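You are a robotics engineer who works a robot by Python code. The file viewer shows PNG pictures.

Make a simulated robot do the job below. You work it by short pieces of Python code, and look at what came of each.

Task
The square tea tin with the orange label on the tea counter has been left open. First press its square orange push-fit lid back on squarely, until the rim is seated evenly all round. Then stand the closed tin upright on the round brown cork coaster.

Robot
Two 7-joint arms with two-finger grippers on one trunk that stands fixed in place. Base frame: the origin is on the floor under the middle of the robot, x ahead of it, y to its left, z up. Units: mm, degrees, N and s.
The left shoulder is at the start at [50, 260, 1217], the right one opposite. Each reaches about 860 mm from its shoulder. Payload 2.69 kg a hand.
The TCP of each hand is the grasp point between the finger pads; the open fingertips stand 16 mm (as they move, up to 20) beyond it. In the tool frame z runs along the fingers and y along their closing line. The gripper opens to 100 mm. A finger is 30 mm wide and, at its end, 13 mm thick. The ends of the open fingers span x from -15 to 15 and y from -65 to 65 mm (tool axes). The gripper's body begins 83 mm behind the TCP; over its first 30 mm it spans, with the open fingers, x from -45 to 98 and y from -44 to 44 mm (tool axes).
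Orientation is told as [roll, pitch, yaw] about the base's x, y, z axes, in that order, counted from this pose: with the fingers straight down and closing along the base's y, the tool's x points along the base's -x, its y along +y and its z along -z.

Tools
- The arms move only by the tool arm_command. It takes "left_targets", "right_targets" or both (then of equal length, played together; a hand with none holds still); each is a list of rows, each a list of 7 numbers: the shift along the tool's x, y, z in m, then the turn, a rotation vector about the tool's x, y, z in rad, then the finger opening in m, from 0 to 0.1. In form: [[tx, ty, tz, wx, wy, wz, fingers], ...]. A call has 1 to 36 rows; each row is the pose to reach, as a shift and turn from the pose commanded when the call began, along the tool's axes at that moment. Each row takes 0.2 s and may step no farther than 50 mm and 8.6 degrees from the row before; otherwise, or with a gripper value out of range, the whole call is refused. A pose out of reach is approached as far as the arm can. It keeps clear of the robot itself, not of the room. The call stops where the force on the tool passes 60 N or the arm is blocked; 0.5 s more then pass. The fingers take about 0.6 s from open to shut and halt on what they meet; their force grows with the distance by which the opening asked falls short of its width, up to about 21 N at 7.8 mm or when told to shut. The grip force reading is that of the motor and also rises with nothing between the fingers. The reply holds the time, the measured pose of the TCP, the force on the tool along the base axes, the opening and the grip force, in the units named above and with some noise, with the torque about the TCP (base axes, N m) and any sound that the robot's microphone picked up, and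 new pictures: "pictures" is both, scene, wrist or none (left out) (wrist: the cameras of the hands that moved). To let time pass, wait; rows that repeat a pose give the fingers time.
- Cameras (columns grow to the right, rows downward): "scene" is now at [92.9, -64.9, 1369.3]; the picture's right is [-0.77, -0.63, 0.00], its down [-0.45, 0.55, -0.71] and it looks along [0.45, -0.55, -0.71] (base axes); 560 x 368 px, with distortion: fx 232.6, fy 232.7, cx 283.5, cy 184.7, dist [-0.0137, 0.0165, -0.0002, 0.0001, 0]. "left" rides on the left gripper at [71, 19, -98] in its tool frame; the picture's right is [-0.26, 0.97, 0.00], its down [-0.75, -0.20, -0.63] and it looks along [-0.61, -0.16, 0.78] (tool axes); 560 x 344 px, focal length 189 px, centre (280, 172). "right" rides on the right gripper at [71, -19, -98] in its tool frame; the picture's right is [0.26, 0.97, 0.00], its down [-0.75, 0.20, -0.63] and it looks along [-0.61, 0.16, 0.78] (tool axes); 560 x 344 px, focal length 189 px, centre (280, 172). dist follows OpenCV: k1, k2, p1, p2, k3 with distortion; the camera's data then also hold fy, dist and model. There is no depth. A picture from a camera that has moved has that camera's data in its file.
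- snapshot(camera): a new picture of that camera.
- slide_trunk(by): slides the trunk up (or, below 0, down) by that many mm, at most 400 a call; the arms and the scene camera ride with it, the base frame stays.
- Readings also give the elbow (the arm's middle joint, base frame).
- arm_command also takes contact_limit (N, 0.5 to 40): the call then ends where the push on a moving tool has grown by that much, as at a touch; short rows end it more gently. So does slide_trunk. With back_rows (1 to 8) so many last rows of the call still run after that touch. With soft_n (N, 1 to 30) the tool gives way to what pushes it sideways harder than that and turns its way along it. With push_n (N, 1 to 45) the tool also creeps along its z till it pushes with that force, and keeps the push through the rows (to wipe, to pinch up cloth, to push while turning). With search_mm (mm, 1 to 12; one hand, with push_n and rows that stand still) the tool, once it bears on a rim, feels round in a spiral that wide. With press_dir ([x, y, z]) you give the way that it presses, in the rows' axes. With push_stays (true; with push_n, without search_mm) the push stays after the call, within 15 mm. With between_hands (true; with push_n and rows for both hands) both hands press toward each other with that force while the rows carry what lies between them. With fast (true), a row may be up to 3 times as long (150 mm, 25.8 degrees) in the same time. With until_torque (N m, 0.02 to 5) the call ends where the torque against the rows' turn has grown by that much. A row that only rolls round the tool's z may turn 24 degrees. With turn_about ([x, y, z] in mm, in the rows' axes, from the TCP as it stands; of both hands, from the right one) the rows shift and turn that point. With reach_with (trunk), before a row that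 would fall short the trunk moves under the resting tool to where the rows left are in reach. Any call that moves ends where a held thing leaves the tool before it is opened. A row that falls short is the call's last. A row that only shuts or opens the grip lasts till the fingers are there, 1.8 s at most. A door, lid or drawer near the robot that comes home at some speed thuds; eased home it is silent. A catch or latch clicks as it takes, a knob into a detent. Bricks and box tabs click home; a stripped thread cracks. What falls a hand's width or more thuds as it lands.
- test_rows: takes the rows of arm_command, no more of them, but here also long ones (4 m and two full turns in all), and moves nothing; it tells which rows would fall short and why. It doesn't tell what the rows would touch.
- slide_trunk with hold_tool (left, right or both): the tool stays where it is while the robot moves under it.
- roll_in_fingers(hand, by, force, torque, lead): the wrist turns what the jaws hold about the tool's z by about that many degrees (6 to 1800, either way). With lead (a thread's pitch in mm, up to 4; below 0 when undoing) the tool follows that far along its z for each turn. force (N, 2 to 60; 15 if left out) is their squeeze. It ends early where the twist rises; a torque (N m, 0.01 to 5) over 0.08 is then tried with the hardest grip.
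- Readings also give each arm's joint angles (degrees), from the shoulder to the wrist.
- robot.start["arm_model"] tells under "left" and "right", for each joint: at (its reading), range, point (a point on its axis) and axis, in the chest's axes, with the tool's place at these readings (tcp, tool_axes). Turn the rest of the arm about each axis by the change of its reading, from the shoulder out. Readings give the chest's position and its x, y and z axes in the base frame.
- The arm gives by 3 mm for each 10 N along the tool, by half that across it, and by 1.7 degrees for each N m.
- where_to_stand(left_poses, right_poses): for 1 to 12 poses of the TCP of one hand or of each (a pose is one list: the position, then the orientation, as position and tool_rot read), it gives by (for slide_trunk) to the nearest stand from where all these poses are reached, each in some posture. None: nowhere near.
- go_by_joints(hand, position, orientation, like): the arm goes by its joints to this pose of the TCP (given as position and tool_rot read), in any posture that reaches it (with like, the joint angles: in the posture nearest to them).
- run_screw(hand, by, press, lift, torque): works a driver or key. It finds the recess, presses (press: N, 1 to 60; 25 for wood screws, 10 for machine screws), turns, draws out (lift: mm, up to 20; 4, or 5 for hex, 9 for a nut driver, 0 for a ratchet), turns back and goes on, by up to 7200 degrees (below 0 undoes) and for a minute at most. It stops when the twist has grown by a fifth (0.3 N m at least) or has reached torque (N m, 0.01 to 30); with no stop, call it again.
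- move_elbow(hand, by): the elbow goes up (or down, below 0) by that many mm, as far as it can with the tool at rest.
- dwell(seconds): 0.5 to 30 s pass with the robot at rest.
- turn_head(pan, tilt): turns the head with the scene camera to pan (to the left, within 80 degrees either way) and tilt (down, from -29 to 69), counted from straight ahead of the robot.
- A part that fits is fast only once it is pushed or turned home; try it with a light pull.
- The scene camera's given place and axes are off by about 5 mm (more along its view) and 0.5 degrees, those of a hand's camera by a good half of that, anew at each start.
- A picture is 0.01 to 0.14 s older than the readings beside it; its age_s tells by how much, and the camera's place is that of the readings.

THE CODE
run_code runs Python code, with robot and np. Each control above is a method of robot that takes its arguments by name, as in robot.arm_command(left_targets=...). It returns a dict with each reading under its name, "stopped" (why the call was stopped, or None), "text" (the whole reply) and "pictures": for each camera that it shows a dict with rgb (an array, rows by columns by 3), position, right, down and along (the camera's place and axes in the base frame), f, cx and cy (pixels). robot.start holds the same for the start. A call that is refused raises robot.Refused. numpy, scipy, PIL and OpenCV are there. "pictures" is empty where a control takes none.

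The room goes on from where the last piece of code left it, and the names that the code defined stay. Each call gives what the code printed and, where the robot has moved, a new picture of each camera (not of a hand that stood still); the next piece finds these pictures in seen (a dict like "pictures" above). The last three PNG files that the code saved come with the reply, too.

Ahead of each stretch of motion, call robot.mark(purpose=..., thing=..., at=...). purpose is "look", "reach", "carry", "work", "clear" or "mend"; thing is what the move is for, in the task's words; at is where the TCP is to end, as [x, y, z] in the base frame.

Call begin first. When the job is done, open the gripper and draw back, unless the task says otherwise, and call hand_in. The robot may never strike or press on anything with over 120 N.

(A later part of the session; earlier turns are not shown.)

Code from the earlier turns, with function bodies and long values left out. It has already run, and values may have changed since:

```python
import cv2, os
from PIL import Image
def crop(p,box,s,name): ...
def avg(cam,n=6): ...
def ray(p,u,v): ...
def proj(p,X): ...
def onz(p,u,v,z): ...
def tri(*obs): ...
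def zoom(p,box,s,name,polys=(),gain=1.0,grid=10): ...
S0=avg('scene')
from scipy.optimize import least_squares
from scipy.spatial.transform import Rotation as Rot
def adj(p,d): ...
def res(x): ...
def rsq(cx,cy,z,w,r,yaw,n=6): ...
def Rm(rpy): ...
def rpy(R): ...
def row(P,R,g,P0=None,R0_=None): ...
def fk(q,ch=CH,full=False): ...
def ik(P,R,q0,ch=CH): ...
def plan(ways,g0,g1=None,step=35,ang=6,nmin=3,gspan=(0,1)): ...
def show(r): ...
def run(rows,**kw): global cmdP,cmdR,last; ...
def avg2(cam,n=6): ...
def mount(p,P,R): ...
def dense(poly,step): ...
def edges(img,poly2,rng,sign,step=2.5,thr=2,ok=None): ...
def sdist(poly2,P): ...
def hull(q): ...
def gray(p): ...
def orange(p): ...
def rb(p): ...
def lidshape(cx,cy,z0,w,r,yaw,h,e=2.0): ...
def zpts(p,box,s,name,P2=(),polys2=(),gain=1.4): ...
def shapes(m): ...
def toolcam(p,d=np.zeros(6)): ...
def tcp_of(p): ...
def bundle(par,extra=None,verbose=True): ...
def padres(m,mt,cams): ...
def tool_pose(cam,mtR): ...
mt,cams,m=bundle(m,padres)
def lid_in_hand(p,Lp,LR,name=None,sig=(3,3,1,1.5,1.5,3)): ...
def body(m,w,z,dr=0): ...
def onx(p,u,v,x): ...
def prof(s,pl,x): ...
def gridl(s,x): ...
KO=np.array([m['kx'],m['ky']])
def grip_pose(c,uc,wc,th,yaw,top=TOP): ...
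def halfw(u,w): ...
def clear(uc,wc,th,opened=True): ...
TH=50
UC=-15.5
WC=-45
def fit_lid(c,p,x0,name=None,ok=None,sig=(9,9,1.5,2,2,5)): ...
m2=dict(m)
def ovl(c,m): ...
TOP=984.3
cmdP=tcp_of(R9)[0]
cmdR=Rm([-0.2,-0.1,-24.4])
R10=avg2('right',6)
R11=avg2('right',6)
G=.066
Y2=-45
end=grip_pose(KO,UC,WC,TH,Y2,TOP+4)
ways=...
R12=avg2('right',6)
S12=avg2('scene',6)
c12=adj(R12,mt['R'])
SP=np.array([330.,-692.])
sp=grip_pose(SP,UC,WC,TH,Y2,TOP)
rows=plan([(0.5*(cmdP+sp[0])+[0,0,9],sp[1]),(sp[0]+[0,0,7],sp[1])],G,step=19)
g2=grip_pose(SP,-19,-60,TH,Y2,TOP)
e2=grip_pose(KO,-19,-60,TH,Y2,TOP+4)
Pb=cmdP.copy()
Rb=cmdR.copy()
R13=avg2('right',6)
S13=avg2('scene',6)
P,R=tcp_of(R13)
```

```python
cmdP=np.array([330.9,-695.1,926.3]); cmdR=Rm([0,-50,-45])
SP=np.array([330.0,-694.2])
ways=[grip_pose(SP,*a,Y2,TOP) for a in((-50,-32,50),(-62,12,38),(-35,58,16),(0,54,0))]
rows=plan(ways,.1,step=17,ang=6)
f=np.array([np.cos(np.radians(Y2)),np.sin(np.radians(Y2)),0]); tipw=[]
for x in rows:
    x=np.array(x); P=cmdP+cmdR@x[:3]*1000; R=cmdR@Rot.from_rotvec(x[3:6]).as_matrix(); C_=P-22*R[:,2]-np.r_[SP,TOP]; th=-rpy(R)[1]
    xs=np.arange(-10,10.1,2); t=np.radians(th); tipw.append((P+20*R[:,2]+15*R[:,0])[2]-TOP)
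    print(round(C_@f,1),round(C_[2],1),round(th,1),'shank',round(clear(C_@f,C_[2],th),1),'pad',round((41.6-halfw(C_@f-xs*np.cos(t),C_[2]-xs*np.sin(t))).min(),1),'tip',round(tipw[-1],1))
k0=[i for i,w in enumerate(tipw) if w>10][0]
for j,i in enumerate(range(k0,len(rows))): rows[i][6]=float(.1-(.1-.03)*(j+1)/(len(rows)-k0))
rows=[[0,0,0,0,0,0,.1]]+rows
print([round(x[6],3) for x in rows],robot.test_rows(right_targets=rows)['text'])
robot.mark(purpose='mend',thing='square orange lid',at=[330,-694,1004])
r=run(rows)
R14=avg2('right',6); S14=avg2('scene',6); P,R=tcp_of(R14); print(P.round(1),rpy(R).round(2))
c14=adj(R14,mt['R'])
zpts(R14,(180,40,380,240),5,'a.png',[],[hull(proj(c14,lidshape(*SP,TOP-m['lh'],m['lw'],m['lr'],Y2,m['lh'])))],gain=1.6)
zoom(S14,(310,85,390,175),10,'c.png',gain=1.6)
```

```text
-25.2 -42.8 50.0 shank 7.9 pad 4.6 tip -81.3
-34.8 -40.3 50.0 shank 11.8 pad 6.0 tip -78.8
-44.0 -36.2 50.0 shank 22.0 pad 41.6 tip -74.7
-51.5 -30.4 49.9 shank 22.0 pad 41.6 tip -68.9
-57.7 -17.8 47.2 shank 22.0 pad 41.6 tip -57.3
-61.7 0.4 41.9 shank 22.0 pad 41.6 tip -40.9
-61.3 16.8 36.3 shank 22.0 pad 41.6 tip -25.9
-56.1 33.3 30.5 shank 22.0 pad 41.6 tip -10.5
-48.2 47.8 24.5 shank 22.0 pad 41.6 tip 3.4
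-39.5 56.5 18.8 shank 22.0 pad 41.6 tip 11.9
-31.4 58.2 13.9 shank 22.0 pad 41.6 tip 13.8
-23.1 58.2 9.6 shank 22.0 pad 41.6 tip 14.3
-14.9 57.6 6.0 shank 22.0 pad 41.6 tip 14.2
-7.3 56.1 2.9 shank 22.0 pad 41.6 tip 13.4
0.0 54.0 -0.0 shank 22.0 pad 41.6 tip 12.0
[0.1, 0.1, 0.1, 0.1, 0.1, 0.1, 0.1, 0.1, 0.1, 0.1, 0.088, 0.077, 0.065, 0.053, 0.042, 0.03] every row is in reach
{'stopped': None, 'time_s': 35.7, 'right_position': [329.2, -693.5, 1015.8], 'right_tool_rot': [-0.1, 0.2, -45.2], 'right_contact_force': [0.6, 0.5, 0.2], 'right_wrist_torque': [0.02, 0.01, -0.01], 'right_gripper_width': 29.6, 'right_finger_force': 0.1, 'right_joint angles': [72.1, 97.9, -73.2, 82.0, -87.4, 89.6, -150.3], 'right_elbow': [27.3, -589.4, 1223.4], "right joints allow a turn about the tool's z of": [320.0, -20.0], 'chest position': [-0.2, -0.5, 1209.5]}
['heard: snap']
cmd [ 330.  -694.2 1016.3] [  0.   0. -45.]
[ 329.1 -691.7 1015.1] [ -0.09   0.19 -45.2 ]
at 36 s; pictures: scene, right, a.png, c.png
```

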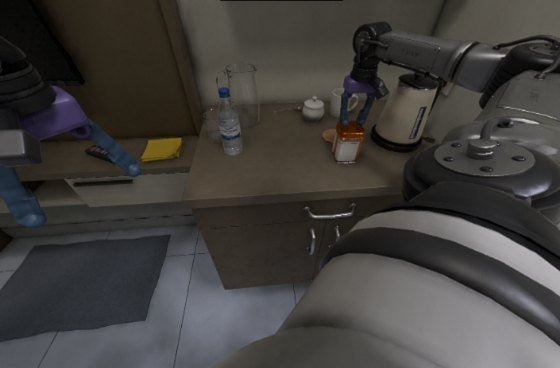

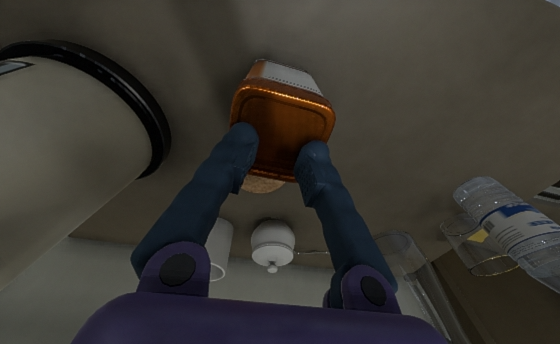

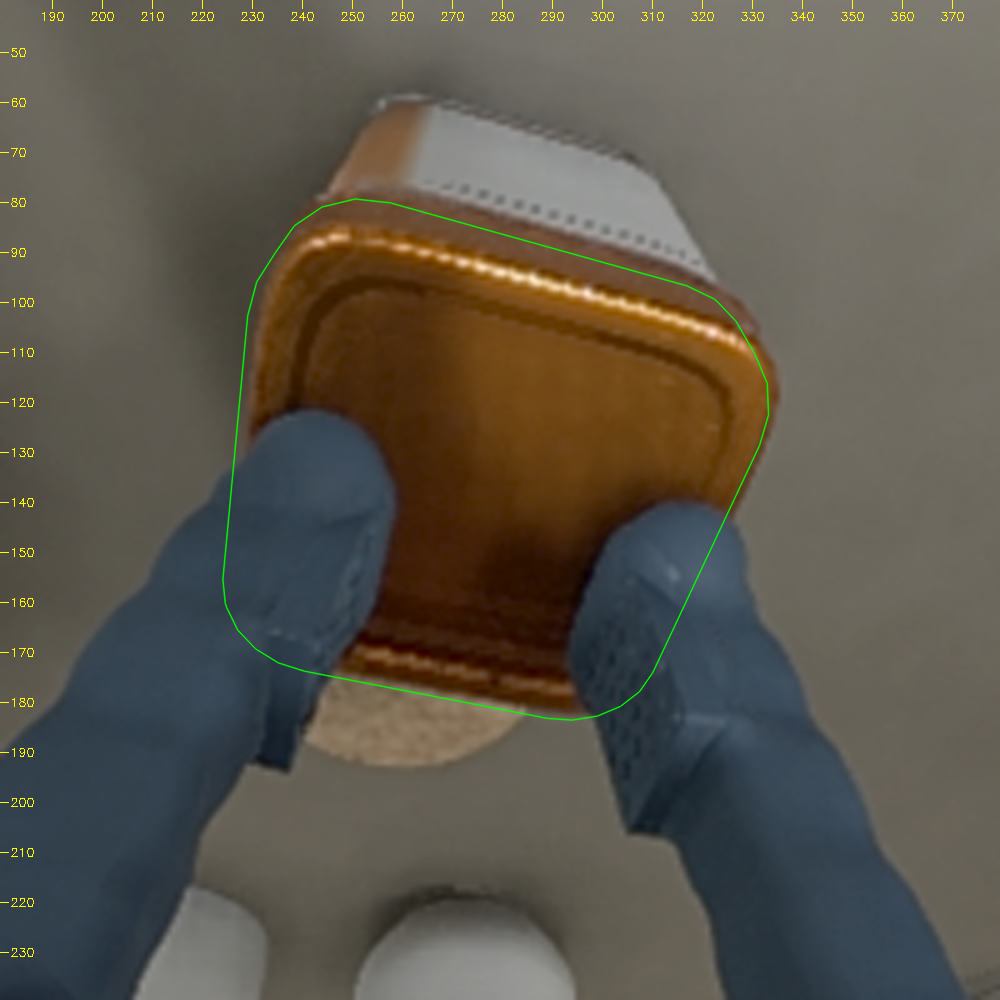

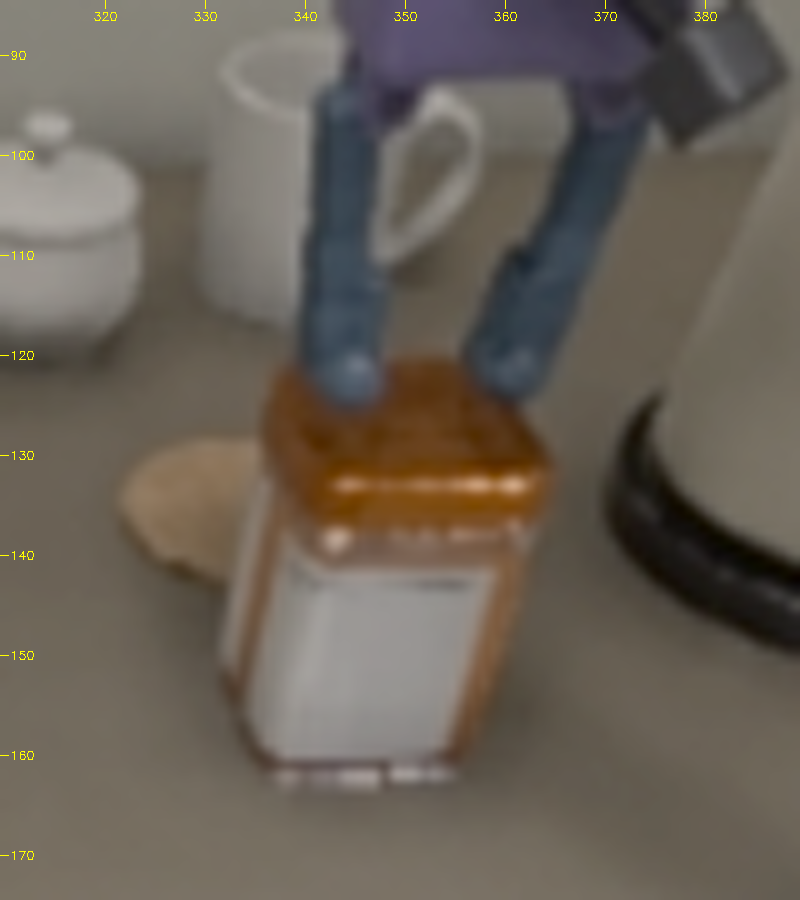

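```python
x14,Q,h=fit_lid(c14,R14,np.array([329.9,-692.2,TOP-m['lh'],0,0,Y2]),ok=lambda a:not(a[0]<250 and a[1]>118) and not(a[0]>290 and a[1]>138) and not(238<a[0]<258 and a[1]<90))
r=run([[0,0,0,0,0,0,.03]]*10,push_n=28)
R15=avg2('right',6); S15=avg2('scene',6); P,R=tcp_of(R15); print(P.round(1),rpy(R).round(2))
zoom(R15,(180,40,380,240),5,'a.png',gain=1.6)
zoom(S15,(310,85,390,175),10,'c.png',gain=1.6)
```

```text
lid [ 3.2982e+02 -6.9189e+02  9.6798e+02 -2.3000e-01 -3.0700e+00 -4.5300e+01] rms 0.44
{'stopped': None, 'time_s': 37.8, 'right_position': [329.0, -693.4, 1005.1], 'right_tool_rot': [-0.1, -0.6, -45.3], 'right_contact_force': [-1.5, -1.6, 27.3], 'right_mean force': [-0.29, -1.79, 18.17], 'right_wrist_torque': [-0.06, 0.07, 0.06], 'right_gripper_width': 29.6, 'right_finger_force': 0.0, 'right_joint angles': [70.7, 98.0, -74.4, 82.1, -87.0, 86.5, -150.3], 'right_elbow': [24.9, -590.0, 1224.8], "right joints allow a turn about the tool's z of": [320.0, -20.0], 'chest position': [-1.2, 3.2, 1208.9]}
cmd [ 329.  -693.4 1005.1] [ -0.1  -0.6 -45.3]
[ 328.7 -691.9 1003.8] [ 2.000e-02 -5.200e-01 -4.544e+01]
at 38 s; pictures: scene, right, a.png, c.png
```

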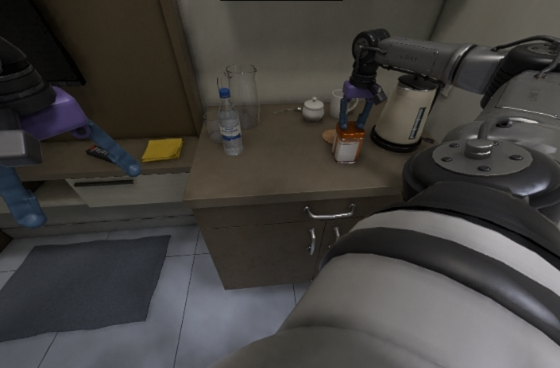

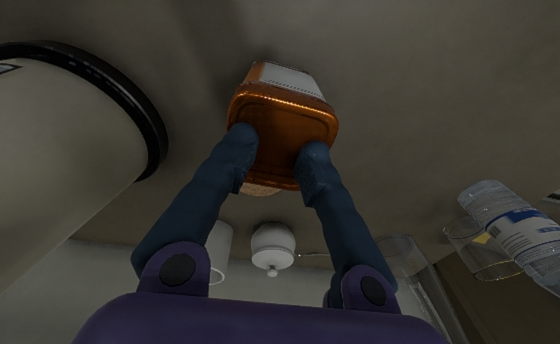

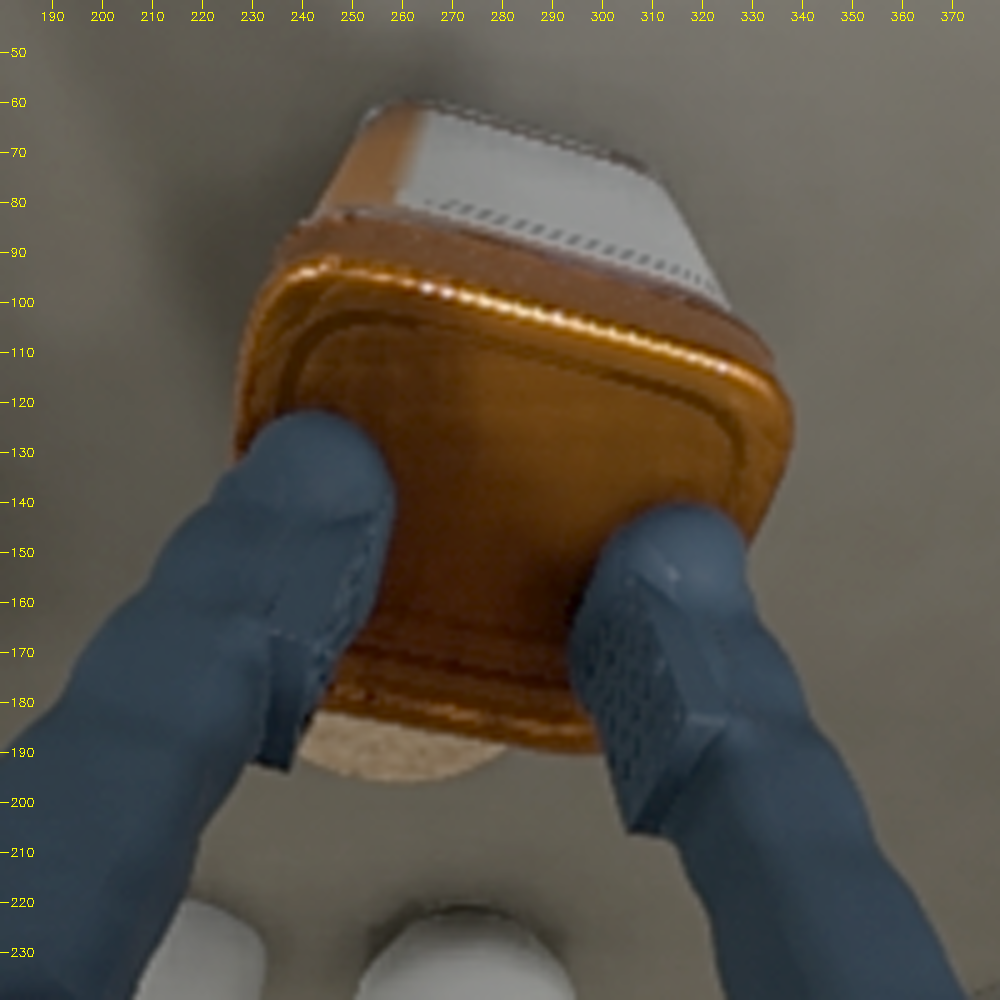

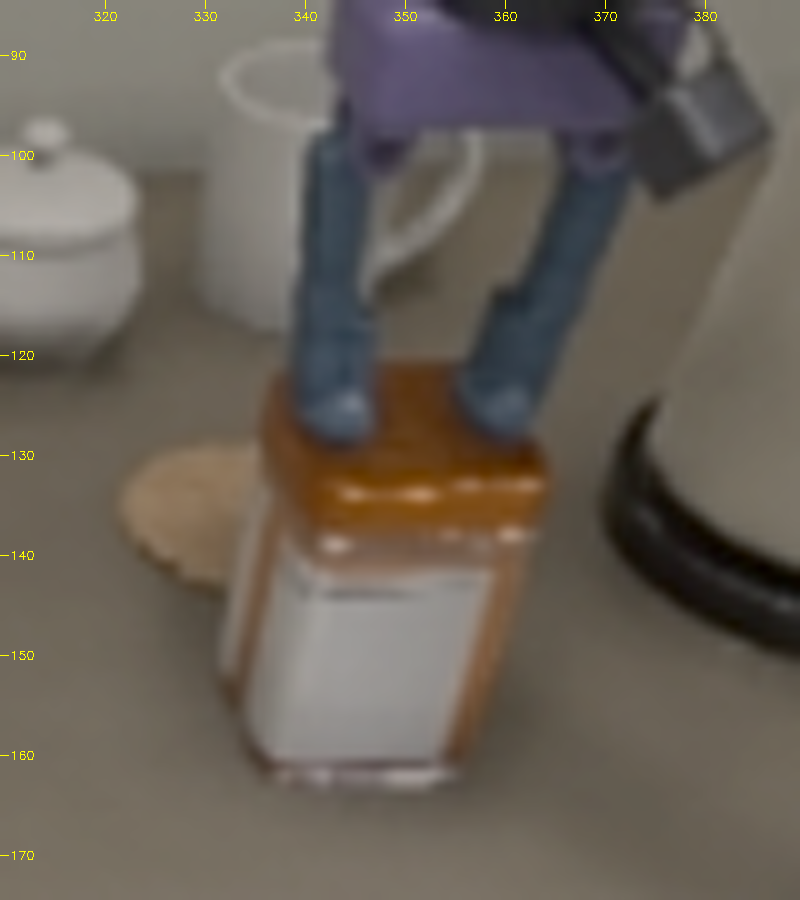

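```python
SP=np.array([329.8,-692.0]); Y2=-45.2
cmdP=np.array([329.1,-691.9,989.3]); cmdR=Rm([0,0,-45])
UC2,WC2=-19,-60
g2=grip_pose(SP,UC2,WC2,TH,Y2,TOP)
ways=[grip_pose(SP,*a,Y2,TOP) for a in((-2,56,0.5),(-35,61,16),(-62,14,38),(-58,-24,50),(-42,-40.7,50))]
rows=plan(ways,.03,step=17,ang=6)
f=np.array([np.cos(np.radians(Y2)),np.sin(np.radians(Y2)),0])
gs=[.03,.03,.03,.05,.075,.1]
for i,x in enumerate(rows):
    x[6]=gs[min(i,len(gs)-1)]
    x=np.array(x); P=cmdP+cmdR@x[:3]*1000; R=cmdR@Rot.from_rotvec(x[3:6]).as_matrix(); C_=P-22*R[:,2]-np.r_[SP,TOP]; th=-rpy(R)[1]
    xs=np.arange(-10,10.1,2); t=np.radians(th)
    print(round(C_@f,1),round(C_[2],1),round(th,1),'shank',round(clear(C_@f,C_[2],th),1),'pad',round((41.6-halfw(C_@f-xs*np.cos(t),C_[2]-xs*np.sin(t))).min(),1),'tip',round((P+20*R[:,2]+15*R[:,0])[2]-TOP,1),x[6])
print(robot.test_rows(right_targets=rows+[row(*g2,.1)])['text'])
robot.mark(purpose='reach',thing='closed tea tin',at=[round(float(v)) for v in g2[0]])
r=run(rows)
R16=avg2('right',6); S16=avg2('scene',6); P,R=tcp_of(R16); print(P.round(1),rpy(R).round(2))
c16=adj(R16,mt['R']); m2.update(tx=SP[0],ty=SP[1],tyaw=Y2)
zpts(R16,(130,20,430,320),4,'a.png',[],[hull(proj(c16,lidshape(*SP,TOP-m['lh'],m['lw'],m['lr'],Y2,m['lh'])))]+ovl(c16,m2),gain=1.6)
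```

```text
-0.7 37.5 0.0 shank 22.0 pad 41.6 tip -4.5 0.03
-1.1 47.5 0.2 shank 22.0 pad 41.6 tip 5.4 0.03
-1.8 54.9 0.4 shank 22.0 pad 41.6 tip 12.8 0.03
-4.9 57.9 1.7 shank 22.0 pad 41.6 tip 15.5 0.05
-15.3 60.1 6.2 shank 22.0 pad 41.6 tip 16.7 0.075
-29.2 61.1 12.8 shank 22.0 pad 41.6 tip 16.8 0.1
-39.3 59.6 18.7 shank 22.0 pad 41.6 tip 15.0 0.1
-48.4 50.2 24.5 shank 22.0 pad 41.6 tip 5.8 0.1
-56.1 35.5 30.3 shank 22.0 pad 41.6 tip -8.3 0.1
-61.0 19.8 35.9 shank 22.0 pad 41.6 tip -23.0 0.1
-62.5 5.5 41.4 shank 22.0 pad 41.6 tip -35.9 0.1
-61.5 -9.4 46.9 shank 22.0 pad 41.6 tip -49.1 0.1
-58.9 -21.4 49.8 shank 22.0 pad 41.6 tip -59.9 0.1
-54.8 -29.3 50.0 shank 22.0 pad 41.6 tip -67.8 0.1
-48.7 -35.5 50.0 shank 22.0 pad 41.6 tip -74.0 0.1
-42.0 -40.7 50.0 shank 22.0 pad 13.2 tip -79.2 0.1
every row is in reach
{'stopped': None, 'time_s': 41.4, 'right_position': [312.0, -677.1, 930.0], 'right_tool_rot': [0.1, -49.9, -44.8], 'right_contact_force': [-0.9, -0.5, 0.3], 'right_wrist_torque': [-0.01, -0.01, -0.01], 'right_gripper_width': 99.7, 'right_finger_force': 0.0, 'right_joint angles': [80.6, 116.1, -112.1, 117.8, -162.4, 41.2, -90.2], 'right_elbow': [-77.1, -565.8, 1221.6], "right joints allow a turn about the tool's z of": [320.0, -80.0], 'chest position': [-0.2, 0.2, 1207.1]}
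cmd [ 312.1 -674.2  929.5] [  0.  -50.  -45.2]
[ 313.  -674.8  930.6] [ 2.000e-02 -5.001e+01 -4.487e+01]
at 41 s; pictures: scene, right, a.png
```

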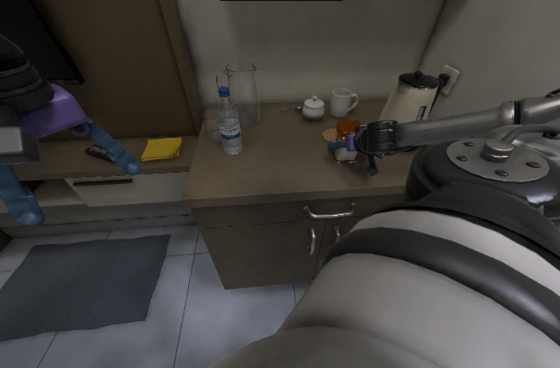

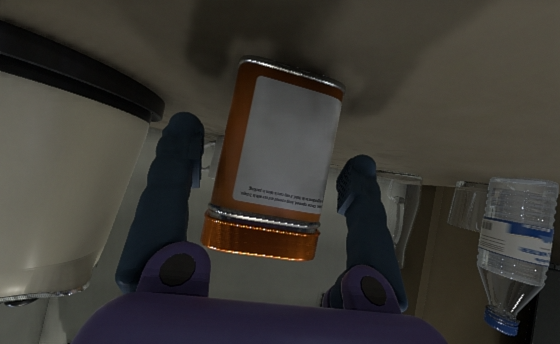

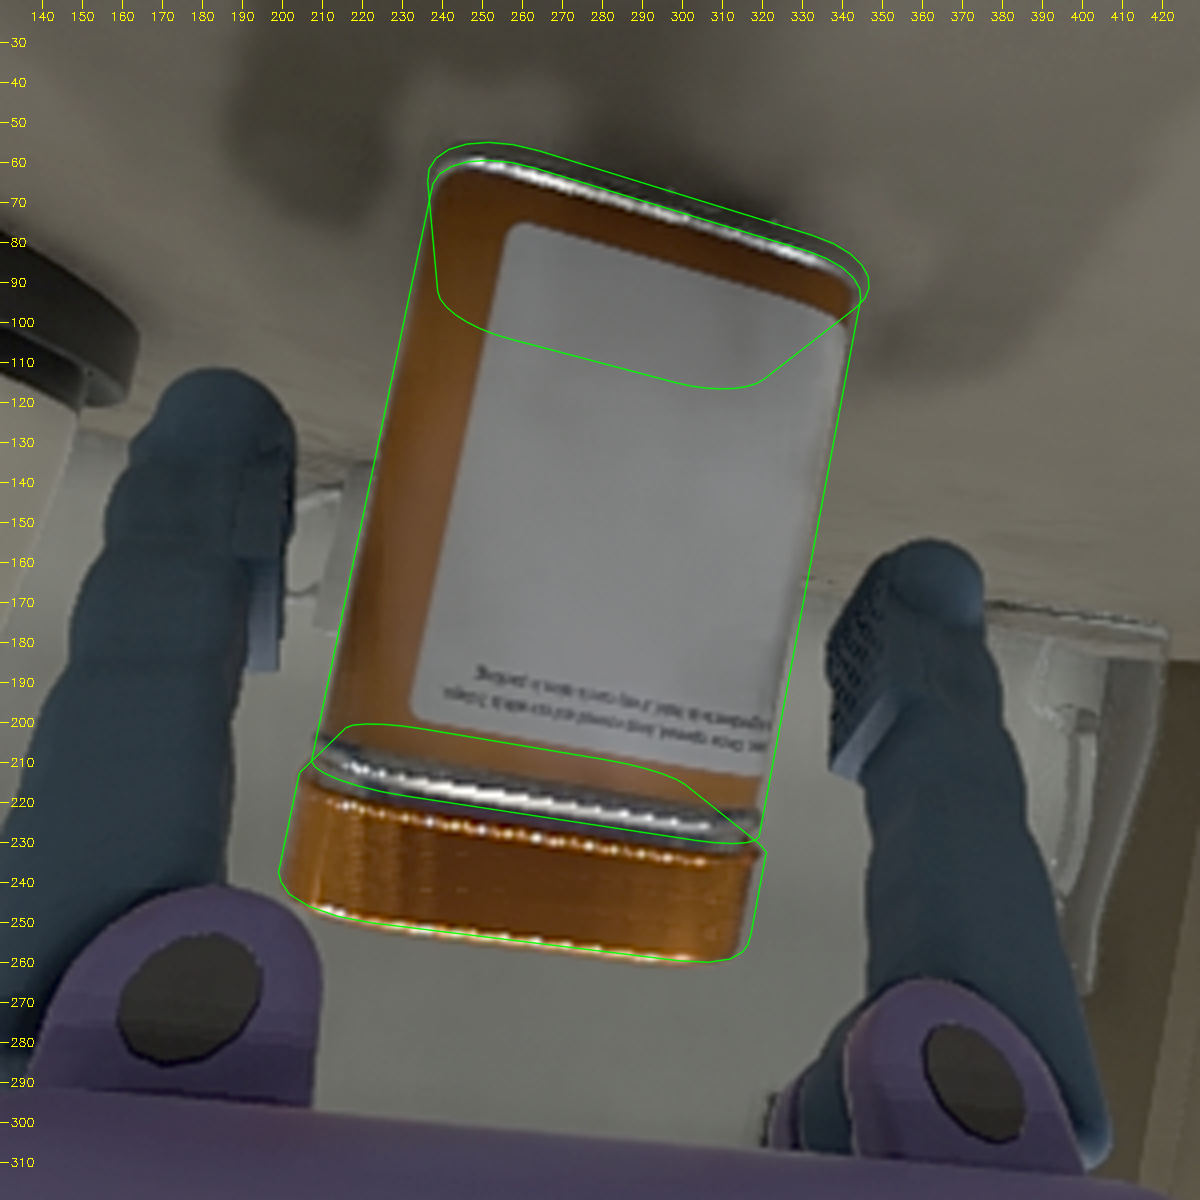

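```python
rows=plan([(g2[0]+[-0.3,-0.3,0],g2[1])],.1,step=10)
rows+=[rows[-1][:6]+[g] for g in(.094,.083,.066)]
r=run(rows)
R17=avg2('right',6); S17=avg2('scene',6); P,R=tcp_of(R17); print(P.round(1),rpy(R).round(2))
c17=adj(R17,mt['R'])
zpts(R17,(130,30,430,330),4,'a.png',[],[],gain=1.6)
zoom(S17,(310,105,400,195),10,'c.png',gain=1.6)
```

```text
{'stopped': None, 'time_s': 44.2, 'right_position': [327.8, -692.5, 910.7], 'right_tool_rot': [0.0, -49.9, -44.8], 'right_contact_force': [0.1, -0.3, -0.1], 'right_mean force': [0.0, 0.0, 0.11], 'right_wrist_torque': [-0.03, -0.01, 0.0], 'right_gripper_width': 82.9, 'right_finger_force': 19.9, 'right_joint angles': [82.2, 111.9, -115.2, 112.0, -163.6, 39.1, -88.2], 'right_elbow': [-54.5, -571.6, 1209.3], "right joints allow a turn about the tool's z of": [320.0, -80.0], 'chest position': [0.2, 0.0, 1205.2]}
cmd [ 328.  -690.8  910.2] [  0.  -50.  -45.2]
[ 327.  -691.2  910.6] [ -0.07 -49.97 -44.94]
at 44 s; pictures: scene, right, a.png, c.png
```

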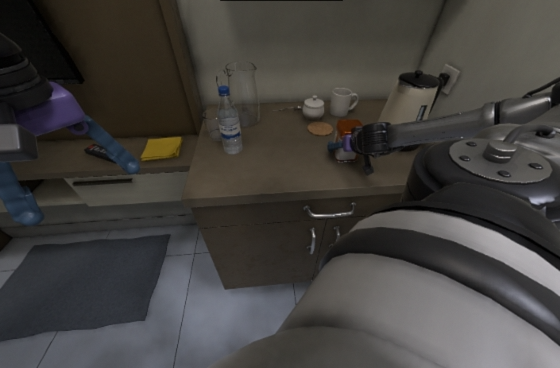

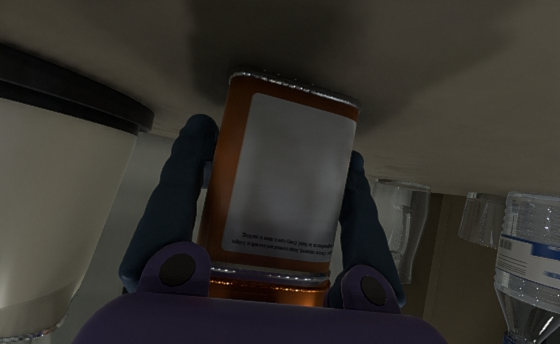

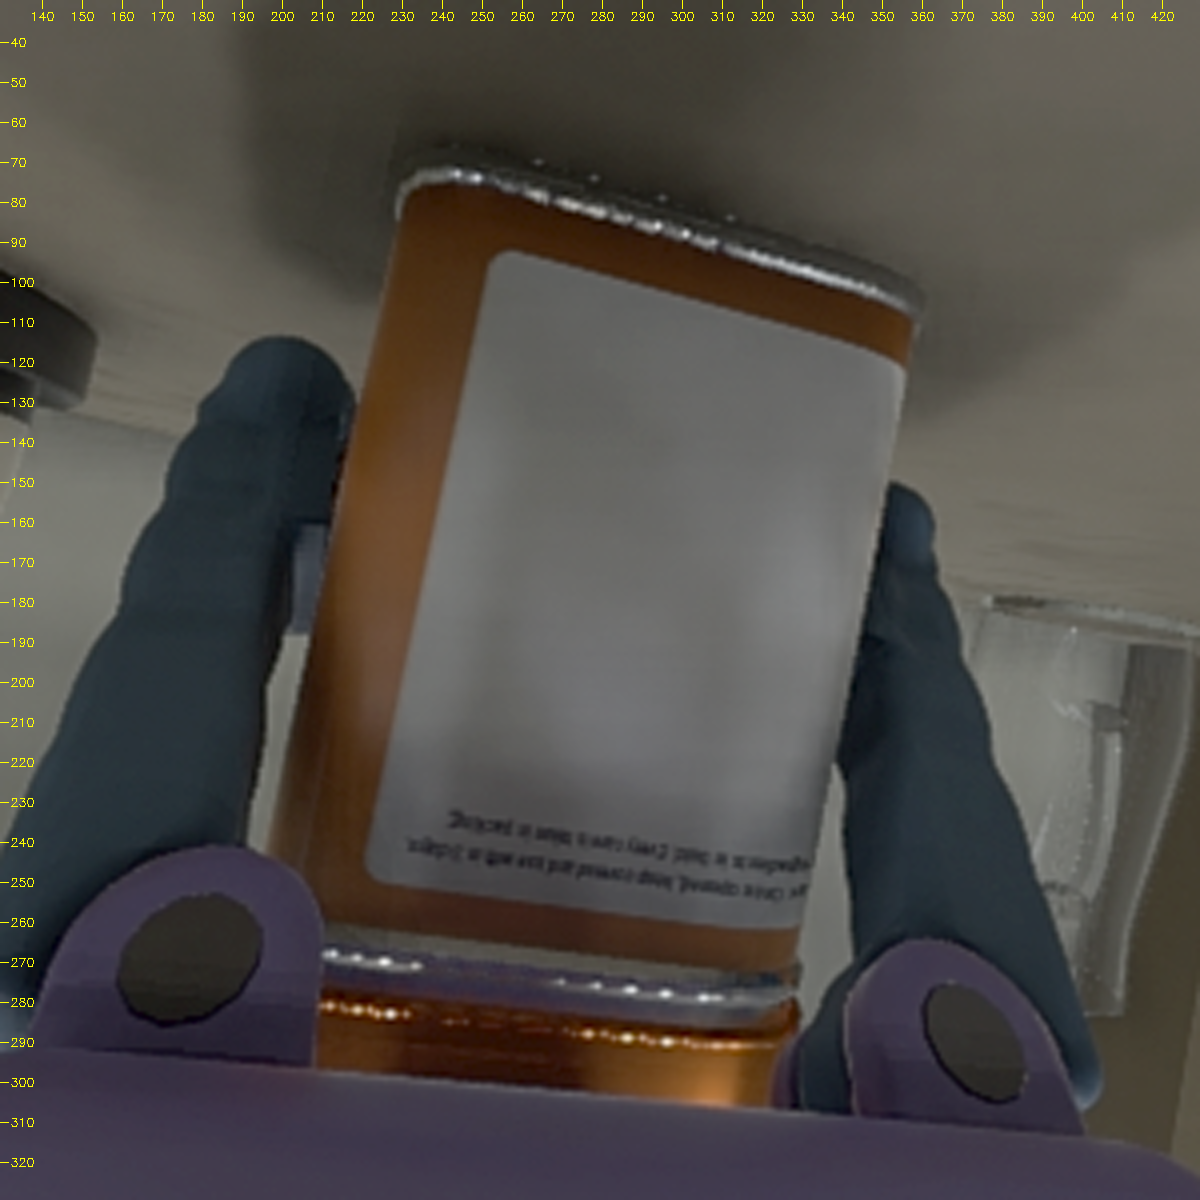

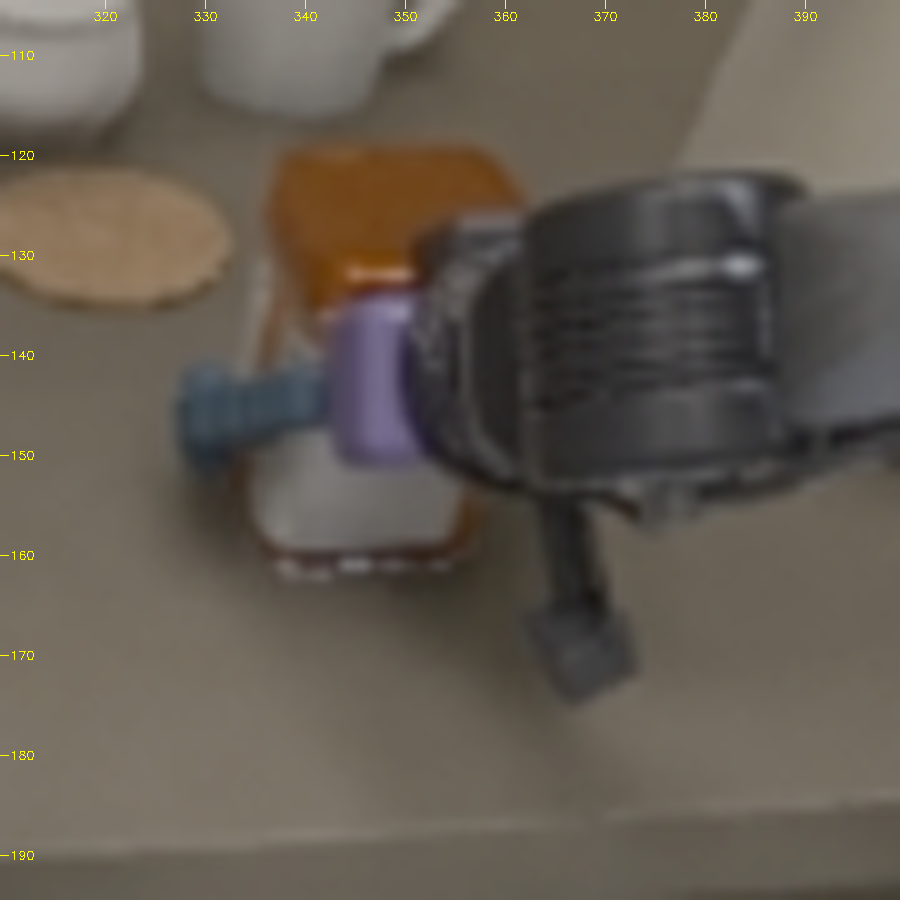

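```python
print(last['text'][-300:])
def scam(p): return adj(p,mt['S'])
S18=avg2('scene',8)
def fit_co(p,x0,ok=None):
    c=scam(p); x=np.array(x0,float)
    shp=lambda x: hull(proj(c,rsq(x[0],x[1],m['zc']+m['kh'],2*x[2]+.01,x[2],0,14)))
    for it in range(3):
        Q=edges(rb(p),shp(x),2.5,-1,step=1.5,thr=1.5,ok=ok)
        s=least_squares(lambda y:np.r_[sdist(shp(y),Q),(y[2]-50)*.3],x,loss='soft_l1',f_scale=.5); x=s.x
    print('coaster',x.round(1),len(Q),s.fun.std().round(2)); return x,Q,shp(x)
g=onz(scam(S18),319.5,128.3,874); print(g)
k18,Q,h=fit_co(S18,[g[0],g[1],50])
k0,_,_=fit_co(S0,[415,-777,50],ok=lambda a:a[0]>338 or(a[0]>329 and a[1]<133))
k16,_,_=fit_co(S16,[415,-777,50],ok=lambda a:a[0]<333 and a[1]<138)
zpts(S18,(285,80,385,170),10,'a.png',[Q],[h],gain=1.5)
zoom(S16,(195,55,445,190),5,'t1.png',gain=1.5); zoom(S18,(195,55,445,190),5,'t2.png',gain=1.5)
Image.fromarray(np.vstack([np.array(Image.open('t1.png')),np.array(Image.open('t2.png'))])).save('b.png')
os.remove('t1.png');os.remove('t2.png')
for nm,p in(('S0',S0),('S16',S16),('S18',S18)):
    c=scam(p); print(nm,proj(c,np.array([[643.6,-862.5,880.1],[565.1,-851.1,951.9],[645.7,-478.3,1081.5]])).round(1).tolist())
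```

```text
2.0, -163.6, 39.1, -88.2]
right_elbow: [-54.5, -571.6, 1209.3]
right joints allow a turn about the tool's z of: [320.0, -80.0]
trunk travel left (down, up): [-265.0, 57.0]
chest position: [0.2, 0.0, 1205.2]
chest axes: [[1.0, 0.0, 0.0], [0.0, 1.0, 0.0], [0.0, 0.0, 1.0]]
head pan, tilt: [-50.8, 45.1]
[ 483.38527017 -776.68426946  874.        ]
coaster [ 484.5 -779.9   49.6] 42 0.14
coaster [ 415.7 -775.6   50.8] 23 0.17
coaster [ 412.9 -777.6   50.3] 13 0.11
S0 [[299.4, 109.2], [314.4, 99.5], [224.7, 92.2]]
S16 [[299.5, 107.1], [314.6, 97.1], [224.1, 88.8]]
S18 [[299.5, 106.6], [314.7, 96.6], [223.9, 88.1]]
at 44 s; pictures: a.png, b.png
```

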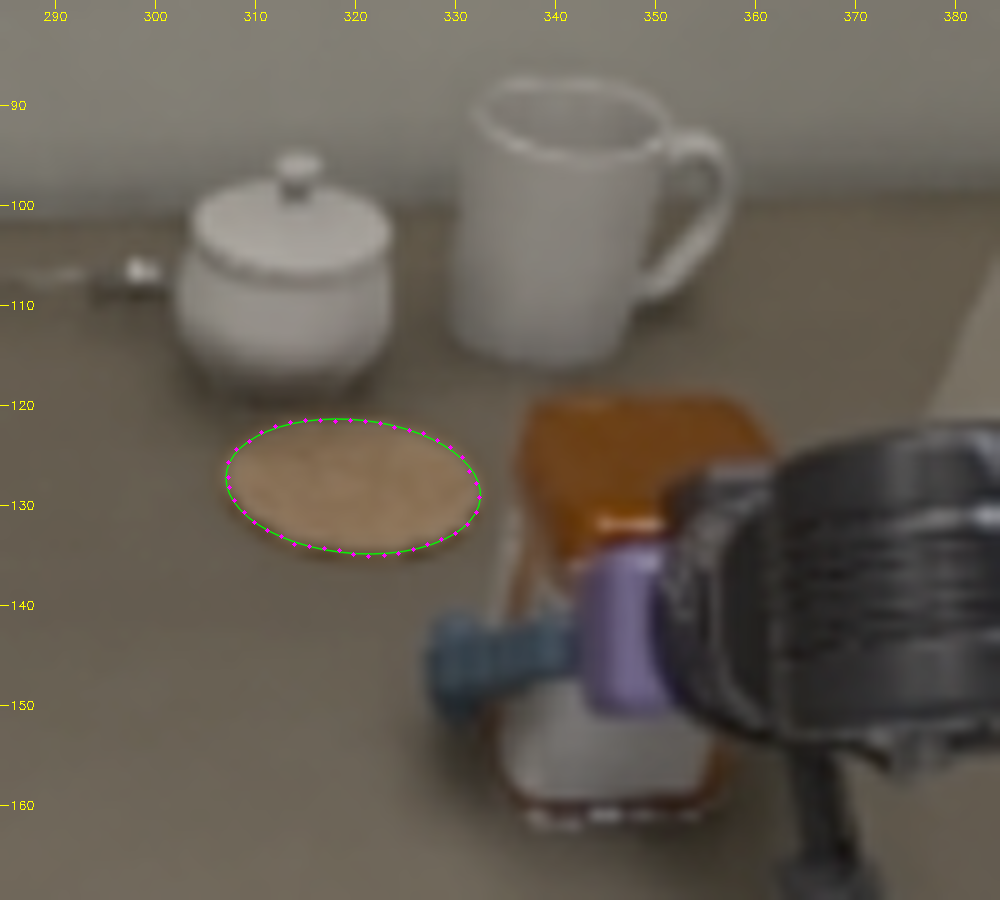

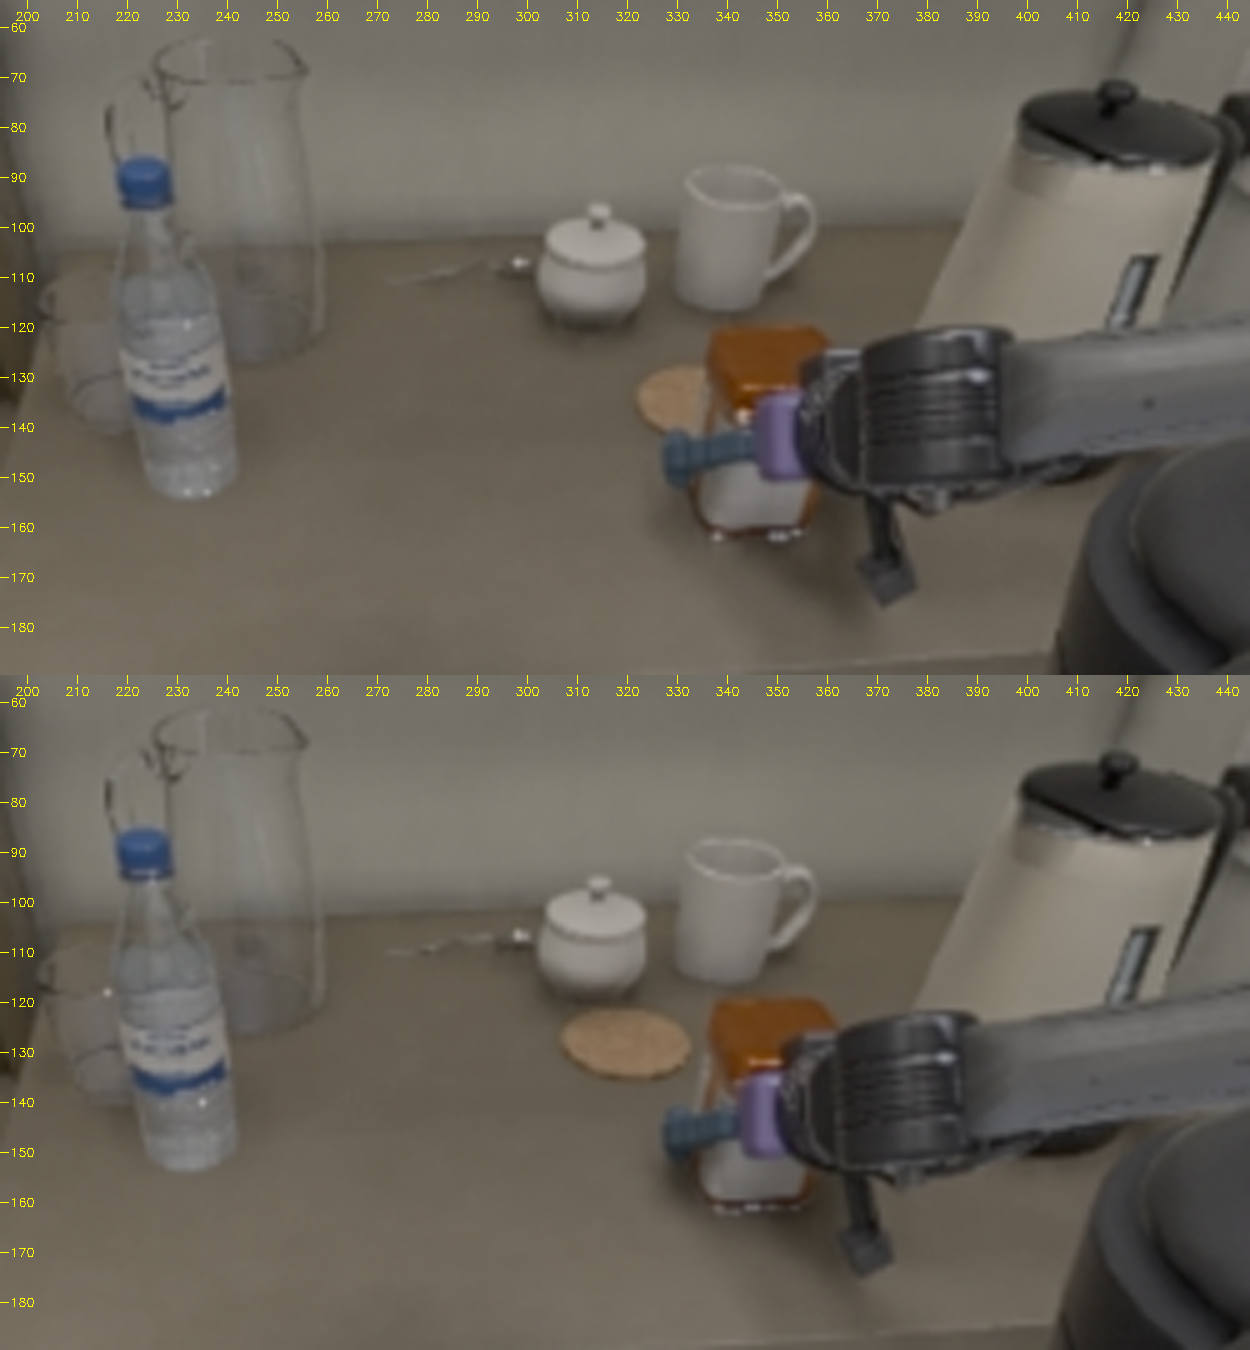

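```python
KO=np.array([483.5,-779.5])
end=grip_pose(KO,UC2,WC2,TH,Y2,TOP+4)
ways=[(cmdP+[4,-2,20],end[1]),(0.5*(cmdP+end[0])+[0,0,28],end[1]),(end[0]+[-8,5,22],end[1]),(end[0]+[0,0,14],end[1])]
rows=plan(ways,G,step=18)
print(len(rows),end[0].round(1),robot.test_rows(right_targets=rows+[row(end[0]-[0,0,4],end[1],G),row(end[0]-80*end[1][:,2],end[1],.1)])['text'])
robot.mark(purpose='carry',thing='closed tea tin',at=[round(float(v)) for v in end[0]])
r=run(rows)
R19=avg2('right',6); S19=avg2('scene',6); P,R=tcp_of(R19); print(P.round(1),rpy(R).round(2))
c19=adj(R19,mt['R'])
zpts(R19,(150,0,430,320),4,'a.png',[],[proj(c19,rsq(*KO,874.1,100.01,50,0,14))],gain=1.7)
zoom(S19,(285,75,385,175),10,'c.png',gain=1.6)
```

```text
15 [ 482.  -778.   914.2] every row is in reach
{'stopped': None, 'time_s': 47.7, 'right_position': [481.2, -781.3, 928.5], 'right_tool_rot': [0.0, -49.9, -44.9], 'right_contact_force': [0.0, 0.1, -3.8], 'right_wrist_torque': [0.03, 0.0, 0.01], 'right_gripper_width': 82.9, 'right_finger_force': 19.4, 'right_joint angles': [75.1, 85.9, -101.0, 74.8, -137.2, 31.1, -108.7], 'right_elbow': [90.4, -587.2, 1196.6], "right joints allow a turn about the tool's z of": [280.0, -60.0], 'chest position': [-1.2, -0.5, 1210.2]}
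cmd [ 482.  -778.   928.2] [  0.  -50.  -45.2]
[ 480.7 -779.5  929.1] [ -0.11 -49.99 -44.88]
at 48 s; pictures: scene, right, a.png, c.png
```

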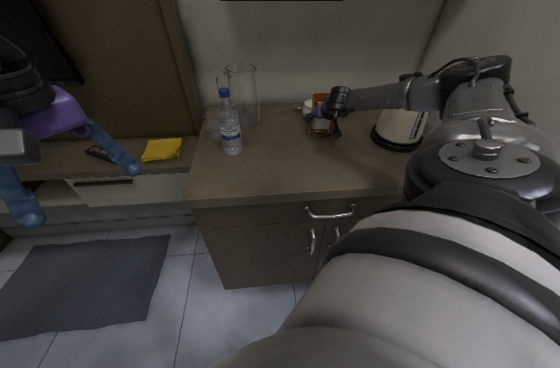

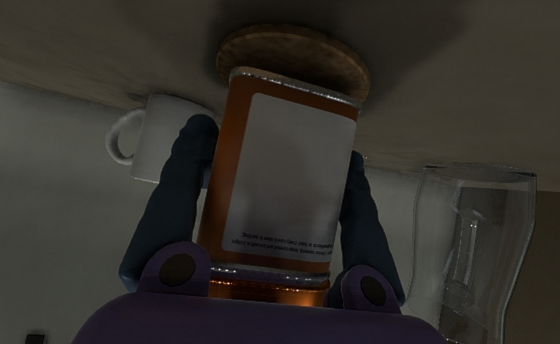

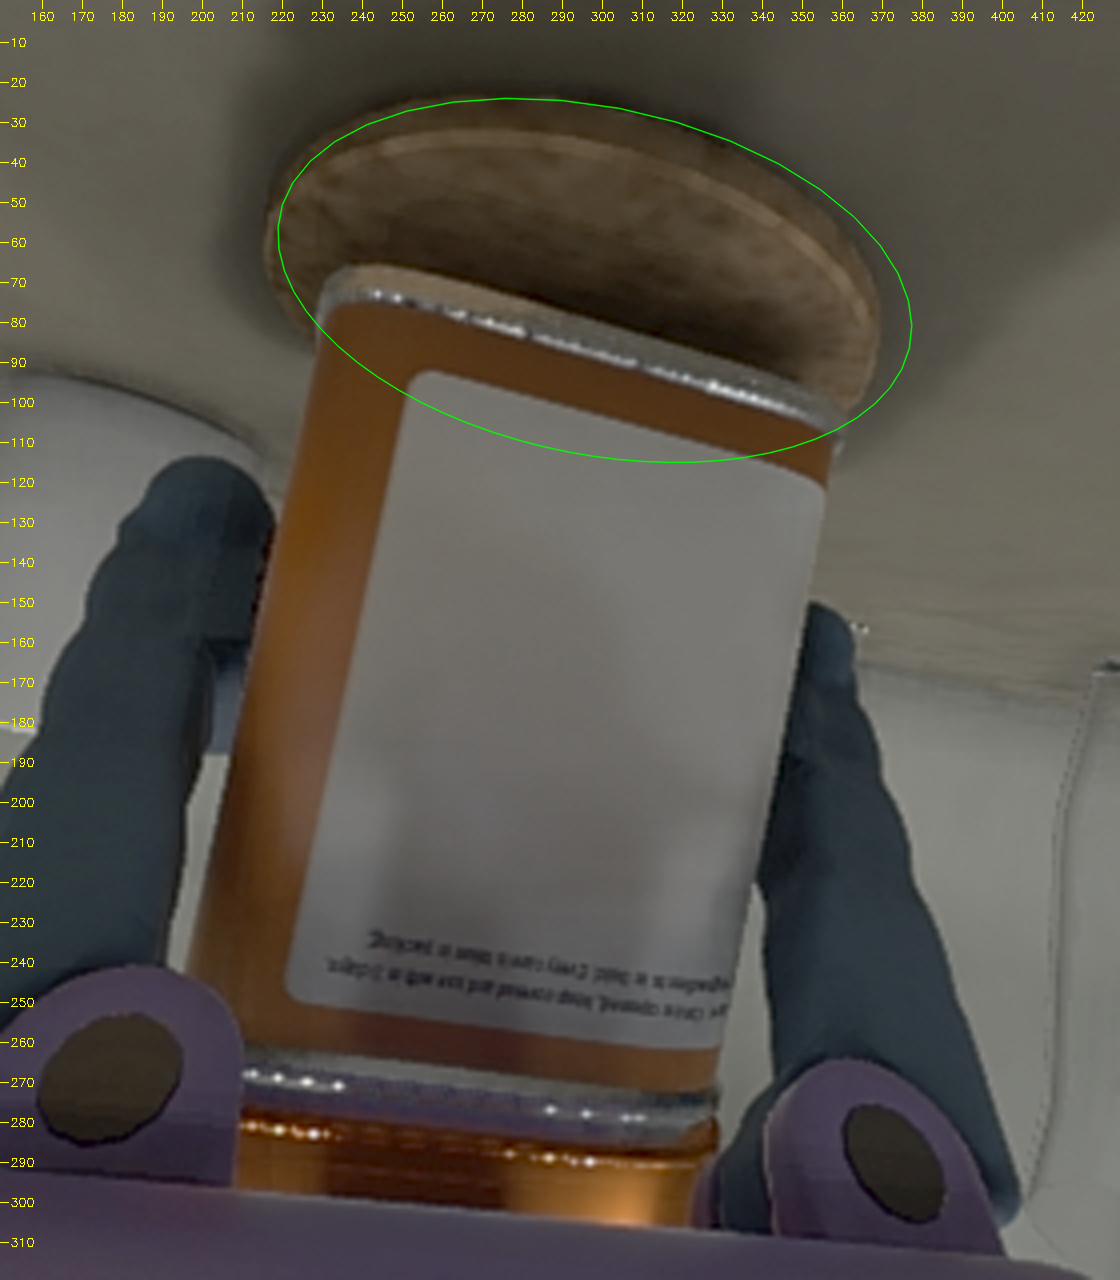

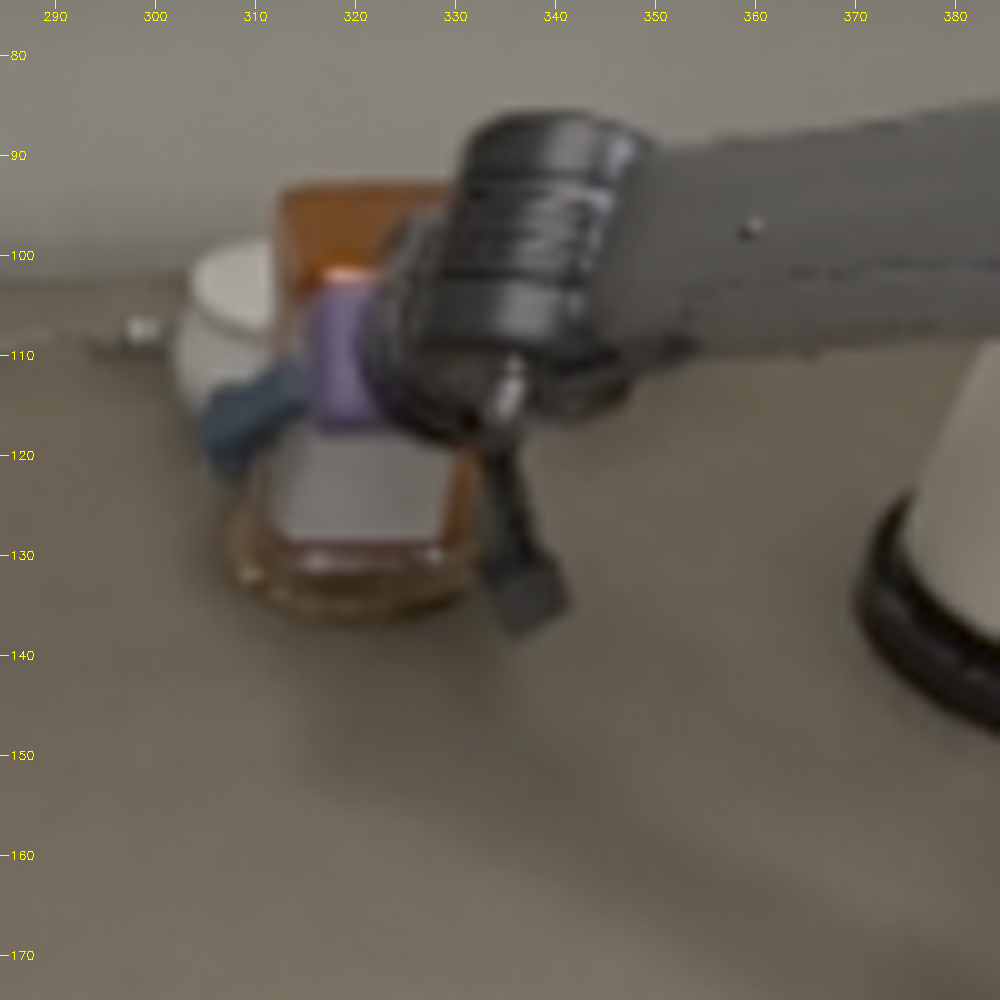

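```python
topP=np.array([(225,43.5),(240,35.7),(260,32),(280,32),(300,34.5),(320,40.7),(340,50.7),(355,62.5),(365,75),(368,86),(366,96),(361,103),(216.5,68),(222,79.5),(227,84.5)])
botP=np.array([(226,37),(240,28),(260,23.5),(280,24),(300,27),(320,32.7),(340,43),(360,60),(367.5,73)])
def f(x):
    return np.r_[sdist(hull(proj(c19,rsq(x[0],x[1],x[2],2*x[3]+.01,x[3],0,30))),topP),sdist(hull(proj(c19,rsq(x[0],x[1],x[2]-x[4],2*x[3]+.01,x[3],0,30))),botP),(x[3]-50)/.3]
s=least_squares(f,[483,-781,874,50,4]); kc=s.x; print(kc.round(1),s.fun.round(1))
# tin: side outlines and the foot's lower edge
side=np.array([(226,92),(220,122),(212,160),(205,195),(198.5,230),(356,120),(351,150),(345,183),(338.5,220),(331.5,255)])
foot=np.array([(238,65.7),(250,66.3),(270,71),(290,76.3),(310,82.3),(330,88.7),(348,95),(357,100.5)])
def g(x):
    mm=dict(m); mm.update(tx=x[0],ty=x[1],tyaw=-45)
    return np.r_[sdist(hull(proj(c19,np.vstack([body(mm,x[3],x[2]),body(mm,x[3],x[2]+100)]))),side),sdist(hull(proj(c19,body(mm,x[3]+1.5,x[2]))),foot),(x[3]-72.3)/.3]
s=least_squares(g,[483,-781,889,72.5]); tb=s.x; print(tb.round(1),s.fun.round(1))
print('offset coaster - tin',(kc[:3]-tb[:3]).round(1))
mm=dict(m); mm.update(tx=tb[0],ty=tb[1],tyaw=-45)
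zpts(R19,(200,10,390,140),6,'a.png',[topP,botP,side,foot],[proj(c19,rsq(kc[0],kc[1],kc[2],2*kc[3]+.01,kc[3],0,30)),proj(c19,body(mm,tb[3]+1.5,tb[2])),proj(c19,body(mm,tb[3]+1.5,kc[2]))],gain=1.8)
```

```text
[ 484.7 -784.5  874.9   50.     3.6] [-0.3 -0.2 -0.2 -0.1  0.5  0.3 -0.  -0.3  0.1  0.2  0.4  0.5 -0.3  0.1
 -0.4 -0.2  0.8  0.8  0.  -0.2 -0.  -0.6 -0.6 -0.3  0. ]
[ 481.5 -780.2  889.8   72.3] [ 0.7  0.3  0.2 -0.3 -1.2 -0.5  0.1  0.2  0.6  0.2  0.7 -0.2 -0.   0.6
  0.5  0.  -0.7 -1.1  0. ]
offset coaster - tin [  3.3  -4.3 -14.9]
at 48 s; pictures: a.png
```

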